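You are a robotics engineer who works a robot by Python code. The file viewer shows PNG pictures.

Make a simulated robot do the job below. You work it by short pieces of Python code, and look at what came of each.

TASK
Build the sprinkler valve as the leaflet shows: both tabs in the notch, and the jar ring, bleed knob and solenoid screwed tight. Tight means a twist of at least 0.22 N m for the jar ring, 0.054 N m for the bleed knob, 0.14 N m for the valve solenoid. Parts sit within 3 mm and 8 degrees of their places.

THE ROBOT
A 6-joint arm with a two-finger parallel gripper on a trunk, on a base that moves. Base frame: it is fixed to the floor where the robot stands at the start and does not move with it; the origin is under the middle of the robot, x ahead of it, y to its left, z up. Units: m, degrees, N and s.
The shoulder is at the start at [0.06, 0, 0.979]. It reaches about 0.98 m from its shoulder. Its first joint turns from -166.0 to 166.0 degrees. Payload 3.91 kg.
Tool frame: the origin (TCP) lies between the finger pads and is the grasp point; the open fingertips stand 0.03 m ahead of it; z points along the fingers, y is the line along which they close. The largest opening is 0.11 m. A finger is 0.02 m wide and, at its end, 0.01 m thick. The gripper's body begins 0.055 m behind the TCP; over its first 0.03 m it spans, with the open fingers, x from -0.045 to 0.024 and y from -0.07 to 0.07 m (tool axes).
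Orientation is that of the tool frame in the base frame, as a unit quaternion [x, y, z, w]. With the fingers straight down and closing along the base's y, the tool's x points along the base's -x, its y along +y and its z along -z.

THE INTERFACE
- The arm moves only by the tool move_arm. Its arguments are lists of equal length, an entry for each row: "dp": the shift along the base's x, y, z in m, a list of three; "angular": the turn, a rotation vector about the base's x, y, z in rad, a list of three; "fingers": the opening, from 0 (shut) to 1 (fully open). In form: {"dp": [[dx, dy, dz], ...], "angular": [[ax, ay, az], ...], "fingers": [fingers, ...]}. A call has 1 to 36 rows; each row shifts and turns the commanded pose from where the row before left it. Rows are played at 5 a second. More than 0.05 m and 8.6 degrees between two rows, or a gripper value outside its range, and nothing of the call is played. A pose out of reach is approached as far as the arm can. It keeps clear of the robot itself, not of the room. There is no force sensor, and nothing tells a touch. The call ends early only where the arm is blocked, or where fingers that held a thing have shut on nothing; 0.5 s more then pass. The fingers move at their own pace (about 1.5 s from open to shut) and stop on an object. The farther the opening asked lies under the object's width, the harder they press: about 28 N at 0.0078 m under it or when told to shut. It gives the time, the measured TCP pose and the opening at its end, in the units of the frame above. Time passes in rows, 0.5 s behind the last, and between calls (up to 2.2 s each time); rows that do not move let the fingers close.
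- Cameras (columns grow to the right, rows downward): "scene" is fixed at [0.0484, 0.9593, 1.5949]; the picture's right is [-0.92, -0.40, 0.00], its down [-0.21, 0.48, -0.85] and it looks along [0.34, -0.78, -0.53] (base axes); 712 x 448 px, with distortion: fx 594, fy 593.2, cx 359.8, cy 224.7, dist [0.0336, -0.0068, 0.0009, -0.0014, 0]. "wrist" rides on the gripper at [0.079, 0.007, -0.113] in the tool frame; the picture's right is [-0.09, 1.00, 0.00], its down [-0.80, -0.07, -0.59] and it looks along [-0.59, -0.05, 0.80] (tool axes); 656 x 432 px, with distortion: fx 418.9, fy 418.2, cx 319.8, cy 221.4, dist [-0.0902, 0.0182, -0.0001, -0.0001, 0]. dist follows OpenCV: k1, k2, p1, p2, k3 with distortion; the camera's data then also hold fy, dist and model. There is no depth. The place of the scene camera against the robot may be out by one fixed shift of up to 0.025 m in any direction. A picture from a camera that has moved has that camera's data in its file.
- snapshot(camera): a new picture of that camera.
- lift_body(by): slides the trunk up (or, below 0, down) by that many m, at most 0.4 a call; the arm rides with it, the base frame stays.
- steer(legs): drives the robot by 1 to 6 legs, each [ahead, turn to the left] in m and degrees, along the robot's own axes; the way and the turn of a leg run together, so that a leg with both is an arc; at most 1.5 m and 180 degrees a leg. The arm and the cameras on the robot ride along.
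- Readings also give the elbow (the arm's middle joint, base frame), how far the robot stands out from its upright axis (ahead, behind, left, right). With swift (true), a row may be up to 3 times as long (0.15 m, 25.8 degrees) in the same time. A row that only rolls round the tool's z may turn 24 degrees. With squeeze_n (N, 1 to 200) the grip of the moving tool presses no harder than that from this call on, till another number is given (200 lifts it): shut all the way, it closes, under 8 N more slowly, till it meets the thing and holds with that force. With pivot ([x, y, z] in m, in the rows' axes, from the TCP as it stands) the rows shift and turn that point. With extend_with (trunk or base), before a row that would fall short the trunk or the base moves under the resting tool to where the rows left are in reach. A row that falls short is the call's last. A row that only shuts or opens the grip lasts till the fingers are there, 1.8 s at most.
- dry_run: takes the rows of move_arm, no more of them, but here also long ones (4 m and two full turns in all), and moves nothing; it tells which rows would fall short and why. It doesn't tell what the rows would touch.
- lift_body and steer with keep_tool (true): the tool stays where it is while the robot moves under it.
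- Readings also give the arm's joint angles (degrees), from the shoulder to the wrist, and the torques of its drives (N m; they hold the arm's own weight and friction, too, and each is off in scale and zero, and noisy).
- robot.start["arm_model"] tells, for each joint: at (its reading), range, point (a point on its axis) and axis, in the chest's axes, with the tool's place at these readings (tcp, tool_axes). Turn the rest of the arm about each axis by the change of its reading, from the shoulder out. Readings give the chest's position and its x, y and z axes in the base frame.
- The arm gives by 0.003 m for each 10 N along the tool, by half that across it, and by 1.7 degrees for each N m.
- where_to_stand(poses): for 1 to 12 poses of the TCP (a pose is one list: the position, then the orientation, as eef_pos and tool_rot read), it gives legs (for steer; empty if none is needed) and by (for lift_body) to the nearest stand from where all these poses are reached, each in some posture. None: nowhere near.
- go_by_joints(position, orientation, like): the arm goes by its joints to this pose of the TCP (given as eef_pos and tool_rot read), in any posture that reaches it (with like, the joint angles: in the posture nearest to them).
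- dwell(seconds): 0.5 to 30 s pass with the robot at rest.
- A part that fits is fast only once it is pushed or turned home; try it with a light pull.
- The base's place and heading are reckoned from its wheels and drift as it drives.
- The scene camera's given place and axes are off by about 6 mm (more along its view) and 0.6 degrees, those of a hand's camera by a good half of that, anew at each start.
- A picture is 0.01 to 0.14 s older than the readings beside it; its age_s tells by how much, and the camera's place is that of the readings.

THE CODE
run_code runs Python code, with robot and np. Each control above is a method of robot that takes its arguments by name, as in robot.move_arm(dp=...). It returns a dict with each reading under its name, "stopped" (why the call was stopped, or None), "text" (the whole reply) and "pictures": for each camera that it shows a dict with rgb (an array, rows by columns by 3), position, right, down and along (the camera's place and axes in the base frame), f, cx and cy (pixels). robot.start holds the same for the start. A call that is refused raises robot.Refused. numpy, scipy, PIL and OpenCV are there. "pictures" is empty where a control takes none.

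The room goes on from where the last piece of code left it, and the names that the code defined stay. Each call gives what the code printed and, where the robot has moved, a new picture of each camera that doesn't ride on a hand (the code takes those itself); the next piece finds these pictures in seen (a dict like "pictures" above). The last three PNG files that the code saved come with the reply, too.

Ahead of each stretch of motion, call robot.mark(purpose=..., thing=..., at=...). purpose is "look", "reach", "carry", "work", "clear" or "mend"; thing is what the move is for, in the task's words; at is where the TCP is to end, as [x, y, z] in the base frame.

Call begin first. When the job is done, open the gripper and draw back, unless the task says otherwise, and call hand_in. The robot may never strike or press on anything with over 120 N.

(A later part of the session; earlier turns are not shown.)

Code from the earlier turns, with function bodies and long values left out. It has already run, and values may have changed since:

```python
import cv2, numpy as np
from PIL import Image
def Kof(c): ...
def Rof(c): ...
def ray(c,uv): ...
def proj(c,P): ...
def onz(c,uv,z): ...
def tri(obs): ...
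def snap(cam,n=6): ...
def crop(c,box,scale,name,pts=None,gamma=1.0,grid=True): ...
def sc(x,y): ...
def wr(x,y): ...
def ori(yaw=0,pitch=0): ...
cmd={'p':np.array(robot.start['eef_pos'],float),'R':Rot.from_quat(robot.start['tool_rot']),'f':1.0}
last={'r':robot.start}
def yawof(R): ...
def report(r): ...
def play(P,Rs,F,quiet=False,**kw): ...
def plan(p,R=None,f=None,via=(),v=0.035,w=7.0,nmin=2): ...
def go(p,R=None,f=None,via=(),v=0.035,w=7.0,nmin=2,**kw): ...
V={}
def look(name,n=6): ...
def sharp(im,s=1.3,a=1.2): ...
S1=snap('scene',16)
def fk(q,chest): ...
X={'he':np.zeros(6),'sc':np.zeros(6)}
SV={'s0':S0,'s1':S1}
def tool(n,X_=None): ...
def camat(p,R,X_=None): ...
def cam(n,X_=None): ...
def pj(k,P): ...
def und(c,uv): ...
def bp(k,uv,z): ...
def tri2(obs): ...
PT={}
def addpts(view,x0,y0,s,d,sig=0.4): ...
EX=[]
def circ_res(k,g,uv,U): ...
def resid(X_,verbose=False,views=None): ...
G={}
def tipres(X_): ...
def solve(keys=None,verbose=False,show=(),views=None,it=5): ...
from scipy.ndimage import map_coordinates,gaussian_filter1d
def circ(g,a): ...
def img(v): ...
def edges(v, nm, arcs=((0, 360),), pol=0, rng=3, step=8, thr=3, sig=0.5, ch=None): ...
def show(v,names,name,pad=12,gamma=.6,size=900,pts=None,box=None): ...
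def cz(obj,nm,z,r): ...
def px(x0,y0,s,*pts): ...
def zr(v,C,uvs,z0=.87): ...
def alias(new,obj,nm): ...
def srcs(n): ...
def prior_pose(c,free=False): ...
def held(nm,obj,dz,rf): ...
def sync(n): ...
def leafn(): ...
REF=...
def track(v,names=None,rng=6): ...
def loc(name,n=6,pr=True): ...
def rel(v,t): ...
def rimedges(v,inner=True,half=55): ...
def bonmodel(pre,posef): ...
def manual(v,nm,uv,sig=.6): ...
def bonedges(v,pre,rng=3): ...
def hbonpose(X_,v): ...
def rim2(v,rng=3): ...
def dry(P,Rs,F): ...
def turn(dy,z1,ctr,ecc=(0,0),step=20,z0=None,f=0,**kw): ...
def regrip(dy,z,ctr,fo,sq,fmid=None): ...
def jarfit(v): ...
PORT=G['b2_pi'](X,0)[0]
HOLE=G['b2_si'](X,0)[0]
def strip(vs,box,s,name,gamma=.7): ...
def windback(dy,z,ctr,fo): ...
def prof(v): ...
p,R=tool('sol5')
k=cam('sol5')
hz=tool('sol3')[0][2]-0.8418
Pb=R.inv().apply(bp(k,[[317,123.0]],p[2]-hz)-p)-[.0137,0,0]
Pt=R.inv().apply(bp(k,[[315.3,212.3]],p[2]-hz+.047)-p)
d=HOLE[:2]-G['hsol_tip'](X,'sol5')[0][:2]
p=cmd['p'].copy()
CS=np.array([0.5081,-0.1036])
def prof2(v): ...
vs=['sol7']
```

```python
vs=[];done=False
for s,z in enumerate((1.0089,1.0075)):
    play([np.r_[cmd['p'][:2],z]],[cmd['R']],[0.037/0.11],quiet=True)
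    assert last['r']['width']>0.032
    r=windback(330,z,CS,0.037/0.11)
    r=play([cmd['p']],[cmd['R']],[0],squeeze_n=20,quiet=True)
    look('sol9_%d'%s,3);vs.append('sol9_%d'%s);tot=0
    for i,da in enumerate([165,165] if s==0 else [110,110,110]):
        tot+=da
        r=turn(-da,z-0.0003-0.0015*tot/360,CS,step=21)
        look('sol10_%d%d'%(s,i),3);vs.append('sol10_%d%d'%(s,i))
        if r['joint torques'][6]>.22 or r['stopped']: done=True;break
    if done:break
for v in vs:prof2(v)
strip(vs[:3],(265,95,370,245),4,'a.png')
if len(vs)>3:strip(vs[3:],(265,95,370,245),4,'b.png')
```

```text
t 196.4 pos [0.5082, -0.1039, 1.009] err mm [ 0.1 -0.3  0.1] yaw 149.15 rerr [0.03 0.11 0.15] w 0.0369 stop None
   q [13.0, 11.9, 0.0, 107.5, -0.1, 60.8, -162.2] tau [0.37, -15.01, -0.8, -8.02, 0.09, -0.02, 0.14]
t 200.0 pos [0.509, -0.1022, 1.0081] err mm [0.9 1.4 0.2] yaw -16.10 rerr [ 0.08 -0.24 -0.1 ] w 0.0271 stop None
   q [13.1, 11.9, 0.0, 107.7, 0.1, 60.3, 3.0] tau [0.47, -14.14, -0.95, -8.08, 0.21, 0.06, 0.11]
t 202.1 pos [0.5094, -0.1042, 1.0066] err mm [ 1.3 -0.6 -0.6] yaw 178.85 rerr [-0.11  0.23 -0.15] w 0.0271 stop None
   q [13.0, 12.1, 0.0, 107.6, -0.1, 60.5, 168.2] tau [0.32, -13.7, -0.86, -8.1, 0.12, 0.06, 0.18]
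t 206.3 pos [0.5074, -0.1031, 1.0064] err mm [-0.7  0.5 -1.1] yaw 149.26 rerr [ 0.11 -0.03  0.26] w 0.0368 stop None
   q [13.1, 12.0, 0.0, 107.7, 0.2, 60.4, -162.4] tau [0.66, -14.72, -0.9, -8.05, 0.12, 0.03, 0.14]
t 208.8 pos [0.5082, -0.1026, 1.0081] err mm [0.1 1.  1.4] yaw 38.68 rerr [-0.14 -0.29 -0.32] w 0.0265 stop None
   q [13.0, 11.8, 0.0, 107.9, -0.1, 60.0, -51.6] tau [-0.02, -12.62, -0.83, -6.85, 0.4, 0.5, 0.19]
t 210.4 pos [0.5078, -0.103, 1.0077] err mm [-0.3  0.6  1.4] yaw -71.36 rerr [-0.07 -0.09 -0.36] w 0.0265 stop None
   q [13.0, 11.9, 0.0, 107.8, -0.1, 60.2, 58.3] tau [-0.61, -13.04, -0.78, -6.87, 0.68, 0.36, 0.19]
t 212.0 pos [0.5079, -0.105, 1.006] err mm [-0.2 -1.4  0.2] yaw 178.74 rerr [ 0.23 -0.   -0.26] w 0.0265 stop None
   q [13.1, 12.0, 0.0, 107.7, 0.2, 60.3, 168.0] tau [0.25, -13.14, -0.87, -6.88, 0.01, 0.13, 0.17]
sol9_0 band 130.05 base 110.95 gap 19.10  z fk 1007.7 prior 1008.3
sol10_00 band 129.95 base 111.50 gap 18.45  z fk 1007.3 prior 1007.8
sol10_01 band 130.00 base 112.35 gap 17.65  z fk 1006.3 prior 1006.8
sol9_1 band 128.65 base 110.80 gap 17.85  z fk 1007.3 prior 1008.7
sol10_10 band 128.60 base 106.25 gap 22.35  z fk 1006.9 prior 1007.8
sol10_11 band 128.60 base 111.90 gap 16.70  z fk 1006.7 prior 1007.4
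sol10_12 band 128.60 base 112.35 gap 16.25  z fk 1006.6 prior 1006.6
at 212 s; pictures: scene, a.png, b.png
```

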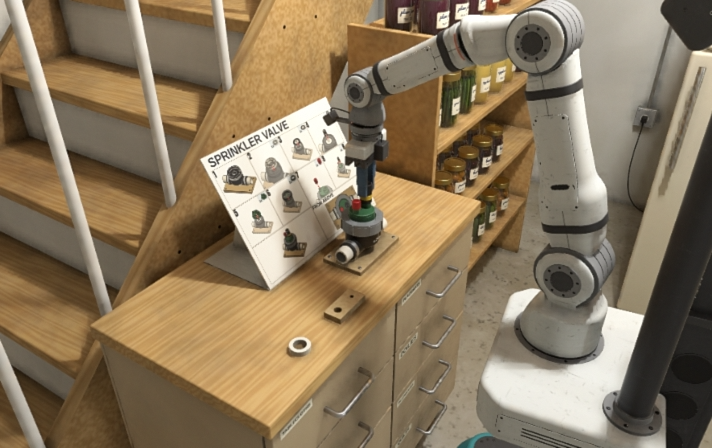

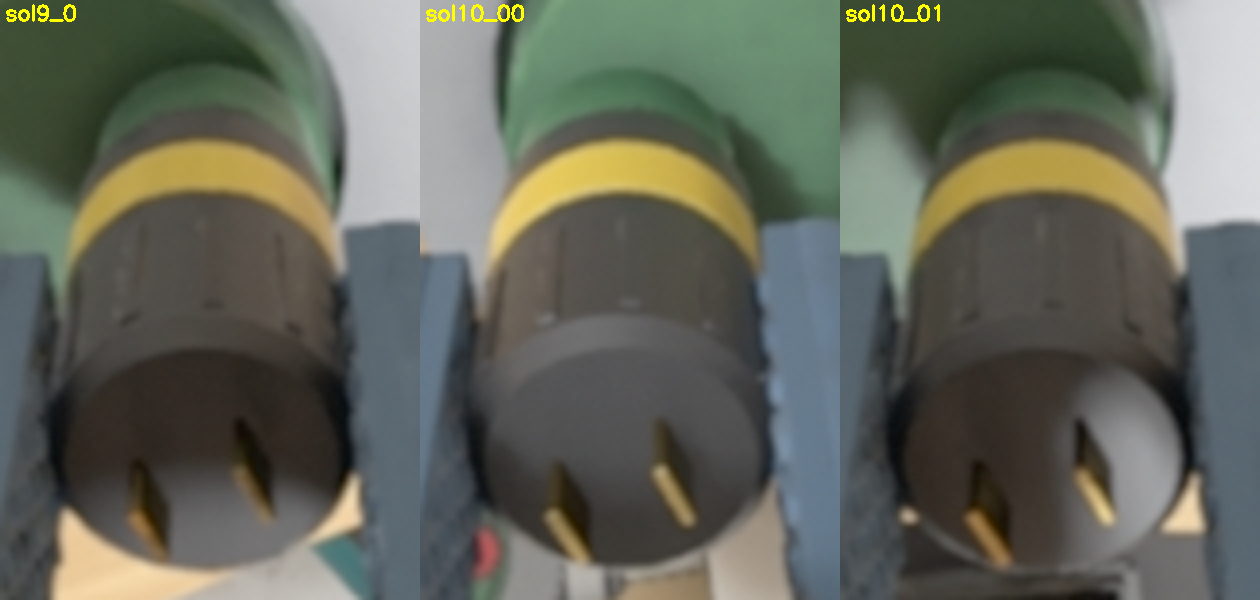

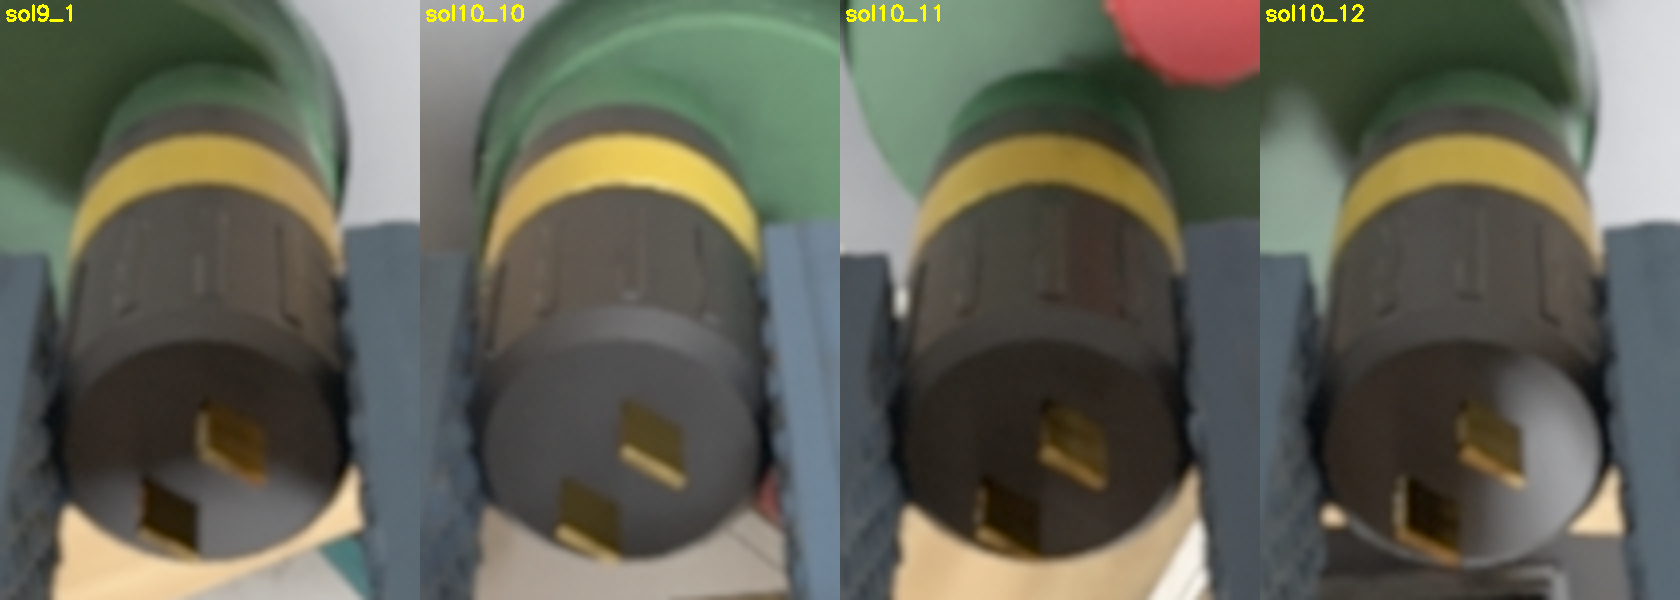

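```python
z=1.0062
play([np.r_[cmd['p'][:2],z]],[cmd['R']],[0.037/0.11],quiet=True)
assert last['r']['width']>0.032
r=windback(180,z,CS,0.037/0.11)
r=play([cmd['p']],[cmd['R']],[0],squeeze_n=27)
look('sol11',3);vs=['sol11'];tot=0
for i,da in enumerate([75,21,21,21,21,21]):
    tot+=da
    r=turn(-da,z-0.0001-0.0015*tot/360,CS,step=19 if i==0 else 11)
    look('sol12_%d'%i,3);vs.append('sol12_%d'%i)
    if r['joint torques'][6]>.25 or r['stopped']: break
for v in vs:prof2(v)
strip(vs[:4],(265,95,370,245),4,'a.png')
if len(vs)>4:strip(vs[4:],(265,95,370,245),4,'b.png')
```

```text
t 214.9 pos [0.5074, -0.1045, 1.0076] err mm [-0.7 -0.9  1.4] yaw -1.03 rerr [ 0.11 -0.23 -0.03] w 0.0371 stop None
   q [13.1, 11.9, 0.0, 107.9, 0.2, 60.1, -12.2] tau [-0.11, -13.84, -0.88, -8.38, 0.06, 0.15, 0.15]
t 215.6 pos [0.5076, -0.1044, 1.0074] err mm [-0.5 -0.8  1.2] yaw -1.03 rerr [ 0.11 -0.23 -0.03] w 0.0268 stop None
   q [13.1, 11.9, 0.0, 107.9, 0.1, 60.0, -12.1] tau [0.43, -14.47, -0.86, -7.94, 0.04, 0.09, 0.15]
t 216.8 pos [0.5075, -0.1044, 1.0071] err mm [-0.6 -0.8  1.3] yaw -75.78 rerr [-0.23 -0.11  0.22] w 0.0268 stop None
   q [13.0, 11.9, 0.0, 107.9, -0.2, 60.0, 62.9] tau [1.23, -14.4, -0.87, -7.08, 0.06, 0.39, 0.26]
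sol11 band 129.00 base 112.35 gap 16.65  z fk 1006.1 prior 1006.6
sol12_0 band 129.10 base 112.70 gap 16.40  z fk 1006.1 prior 1006.7
at 217 s; pictures: scene, a.png
```

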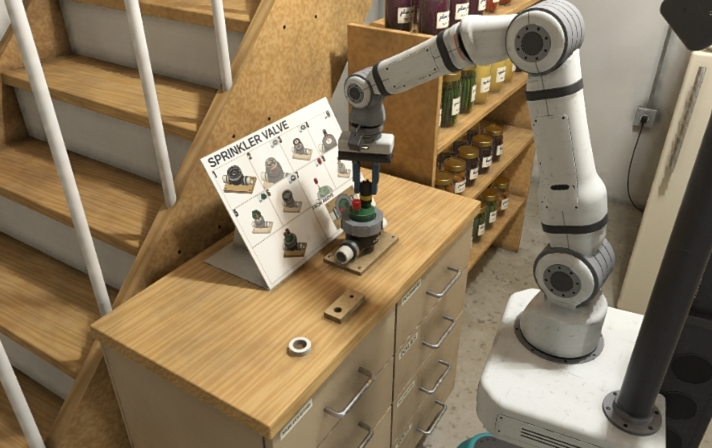

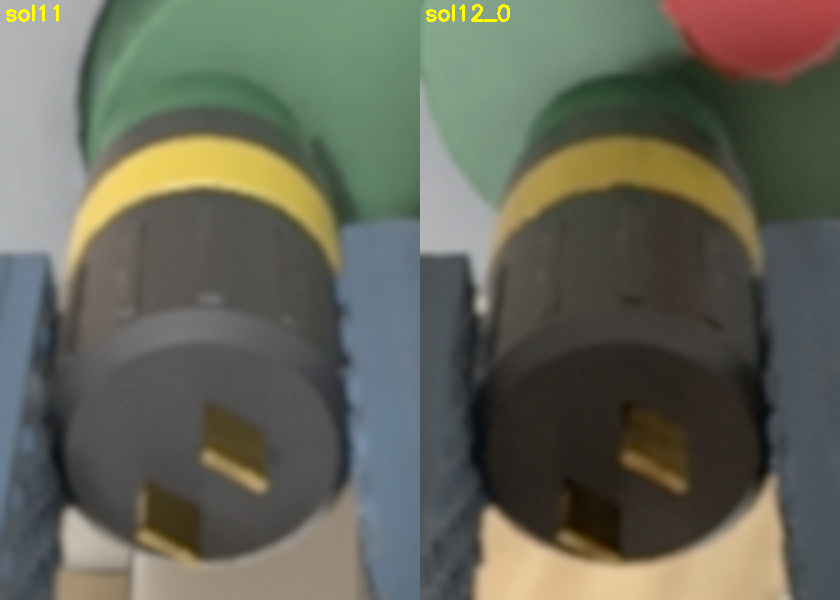

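```python
r=turn(-14,cmd['p'][2],CS,step=5)
look('sol13',3)
strip(['sol12_0','sol13'],(265,95,370,245),5,'a.png')
```

```text
t 217.9 pos [0.5073, -0.1045, 1.0071] err mm [-0.8 -0.9  1.3] yaw -89.68 rerr [-0.16 -0.32  0.32] w 0.0268 stop None
   q [13.0, 11.9, 0.0, 108.0, -0.1, 59.9, 76.7] tau [0.49, -13.6, -0.96, -7.97, 0.14, 0.21, 0.48]
at 218 s; pictures: scene, a.png
```

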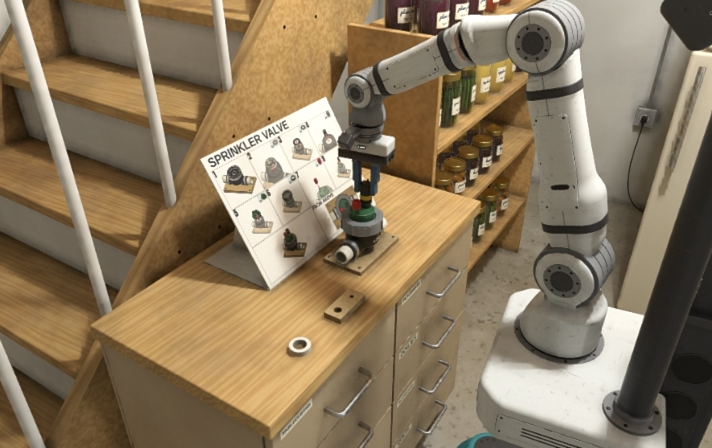

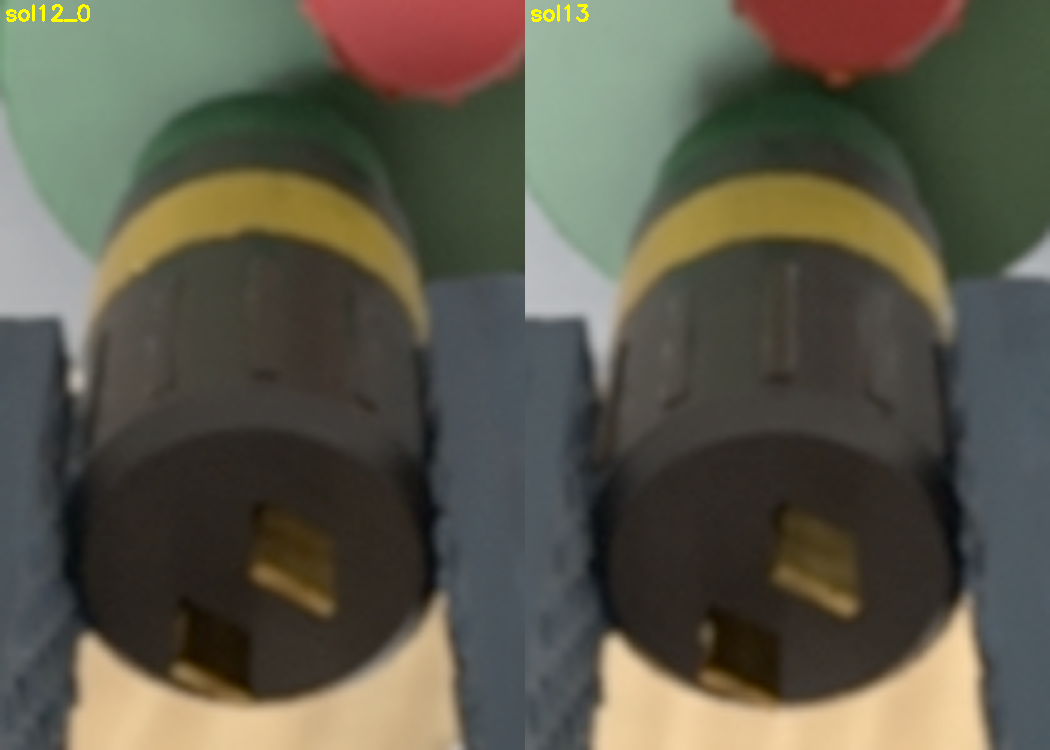

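```python
robot.mark(purpose='clear',thing='valve solenoid',at=[0.47,-0.10,1.15])
play([cmd['p']],[cmd['R']],[0.042/0.11],quiet=True,squeeze_n=200)
assert last['r']['width']>0.036
r=go([0.47,-0.095,1.15],f=1.0,via=[np.r_[CS,1.06],np.r_[CS,1.12]],v=0.035)
c=look('end',8);SV['s16']=snap('scene',12)
crop(c,(130,0,390,170),5,'a.png',gamma=.7)
k=cam('s16')
crop(SV['s16'],(315,175,405,280),10,'s.png',np.vstack([pj(k,circ(g,np.arange(0,360,15))) for g in[(np.r_[HOLE[:2],.9525+.0455],.0135),(np.r_[PORT[:2],.9525+.0168],.009),(np.r_[X['body'],.925],.0468)]]),gamma=.6)
a=S1['rgb'][80:400,80:500];b=SV['s16']['rgb'][80:400,80:500];Image.fromarray(np.hstack([a,b])).resize((1680,640),Image.LANCZOS).save('b.png')
```

```text
t 220.2 pos [0.4708, -0.0955, 1.1514] err mm [ 0.8 -0.5  1.4] yaw -90.08 rerr [-0.16 -0.32 -0.08] w 0.1099 stop None
   q [12.9, 1.6, 0.0, 97.7, -0.1, 80.4, 77.2] tau [-0.17, -11.48, -0.84, -8.53, 0.09, 0.16, 0.16]
at 220 s; pictures: scene, a.png, s.png, b.png
```

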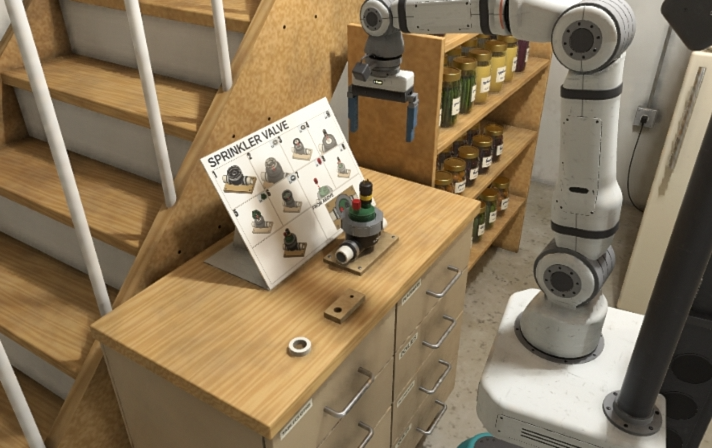

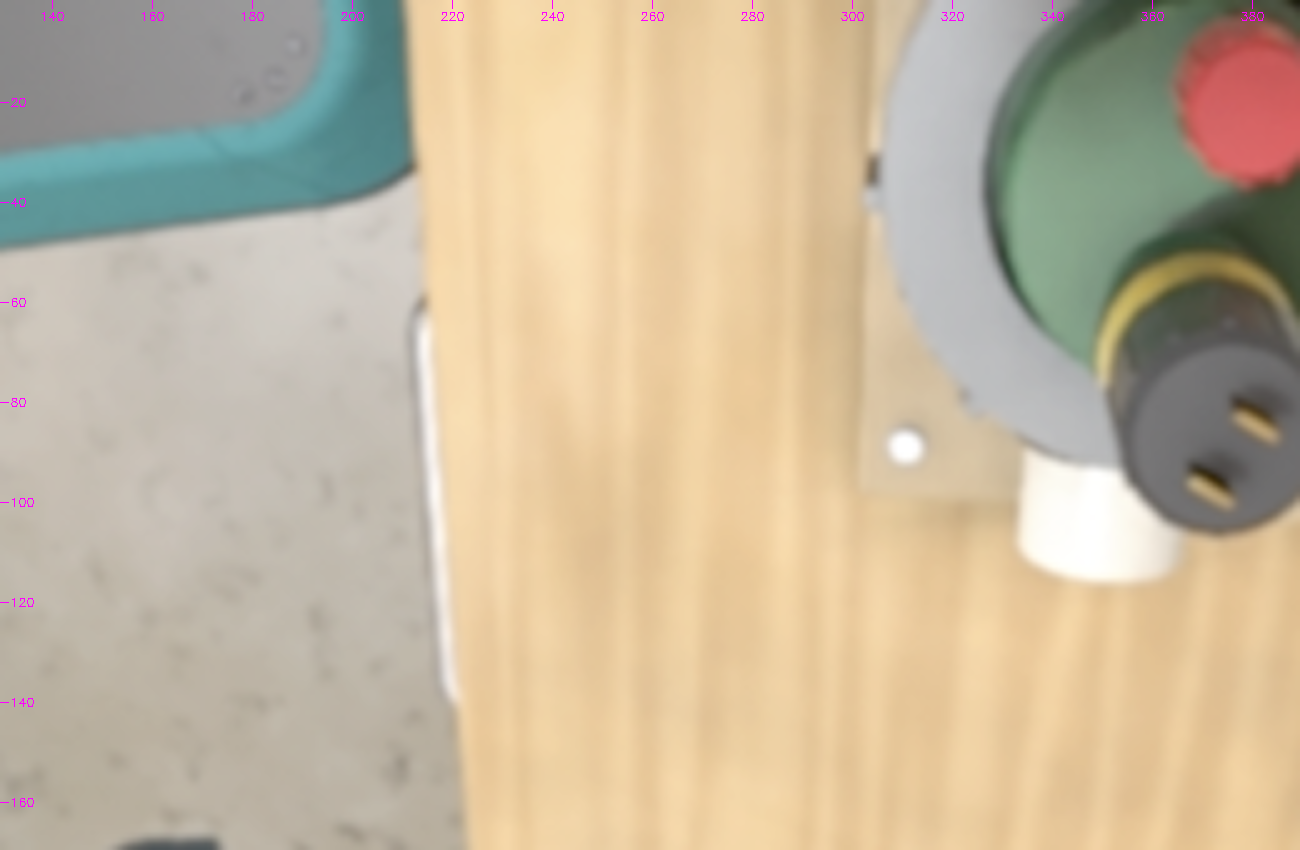

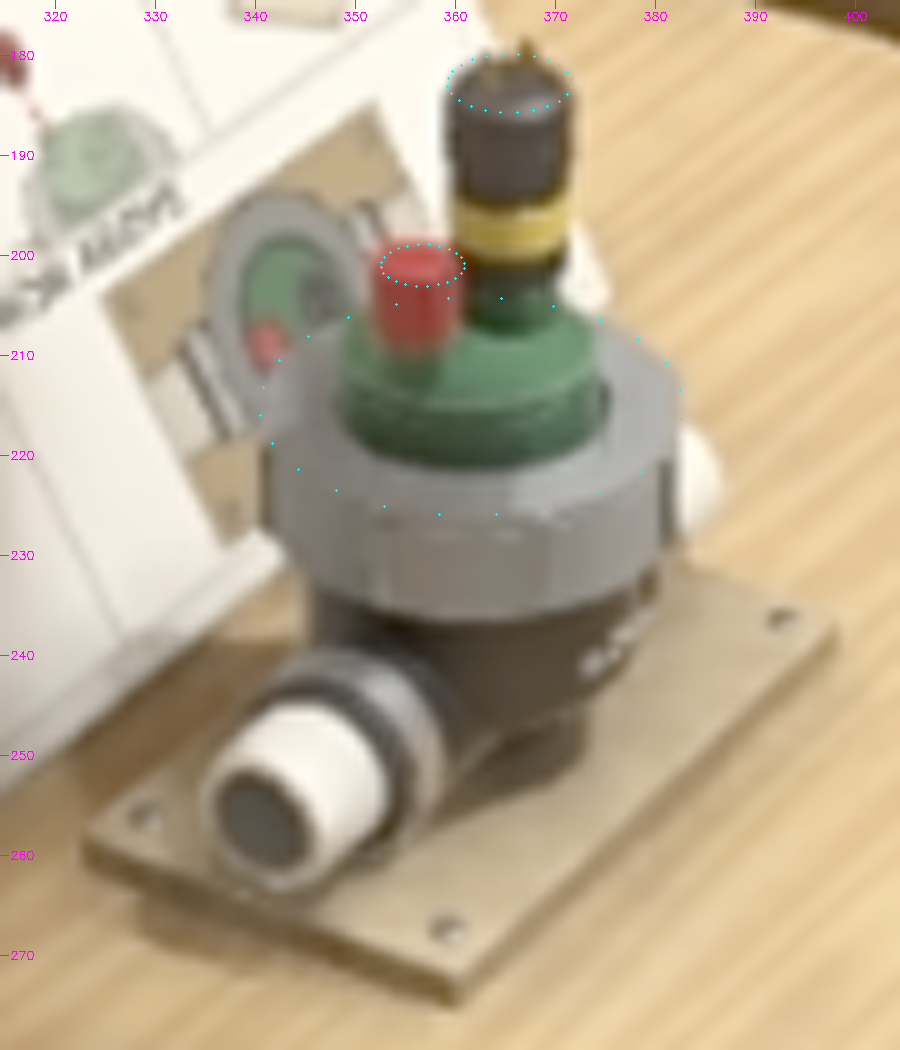

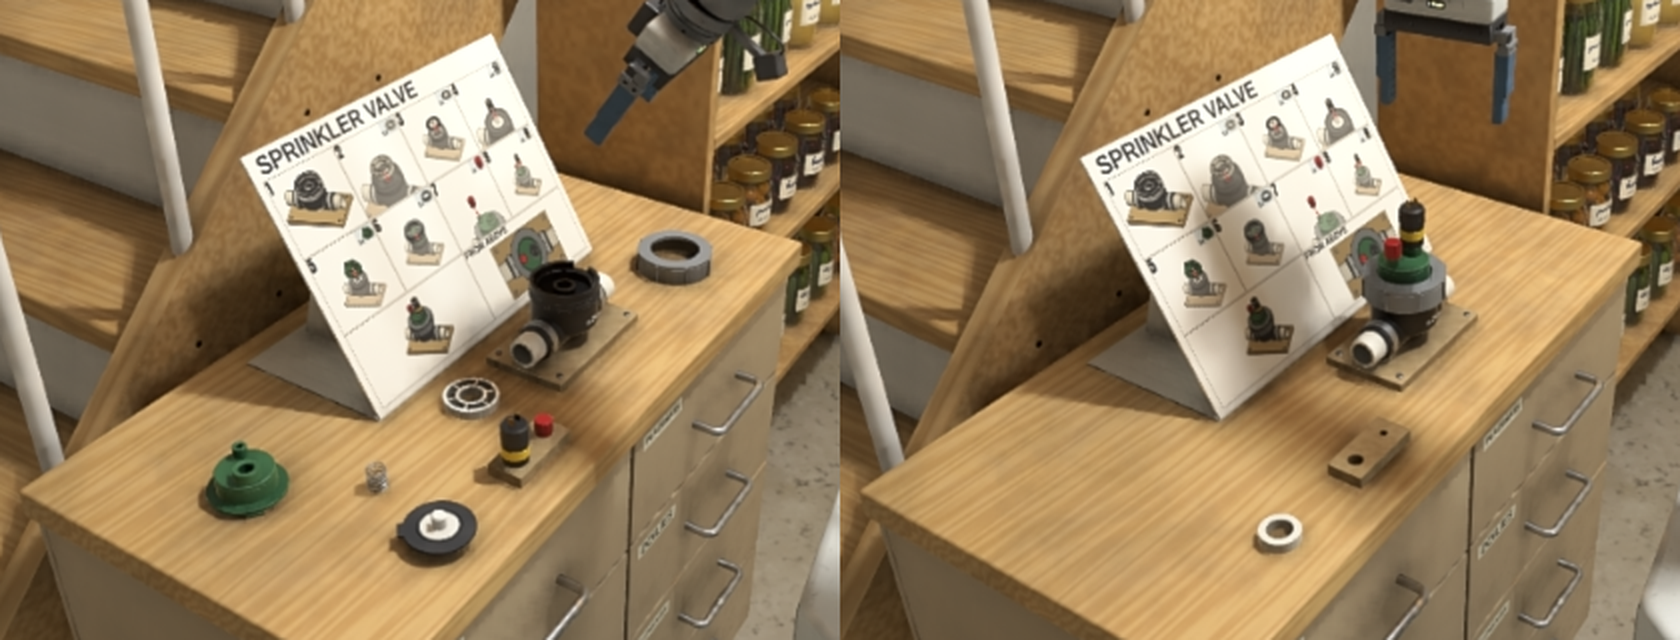

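Request:
hand_in()

```text
Handed in.
```

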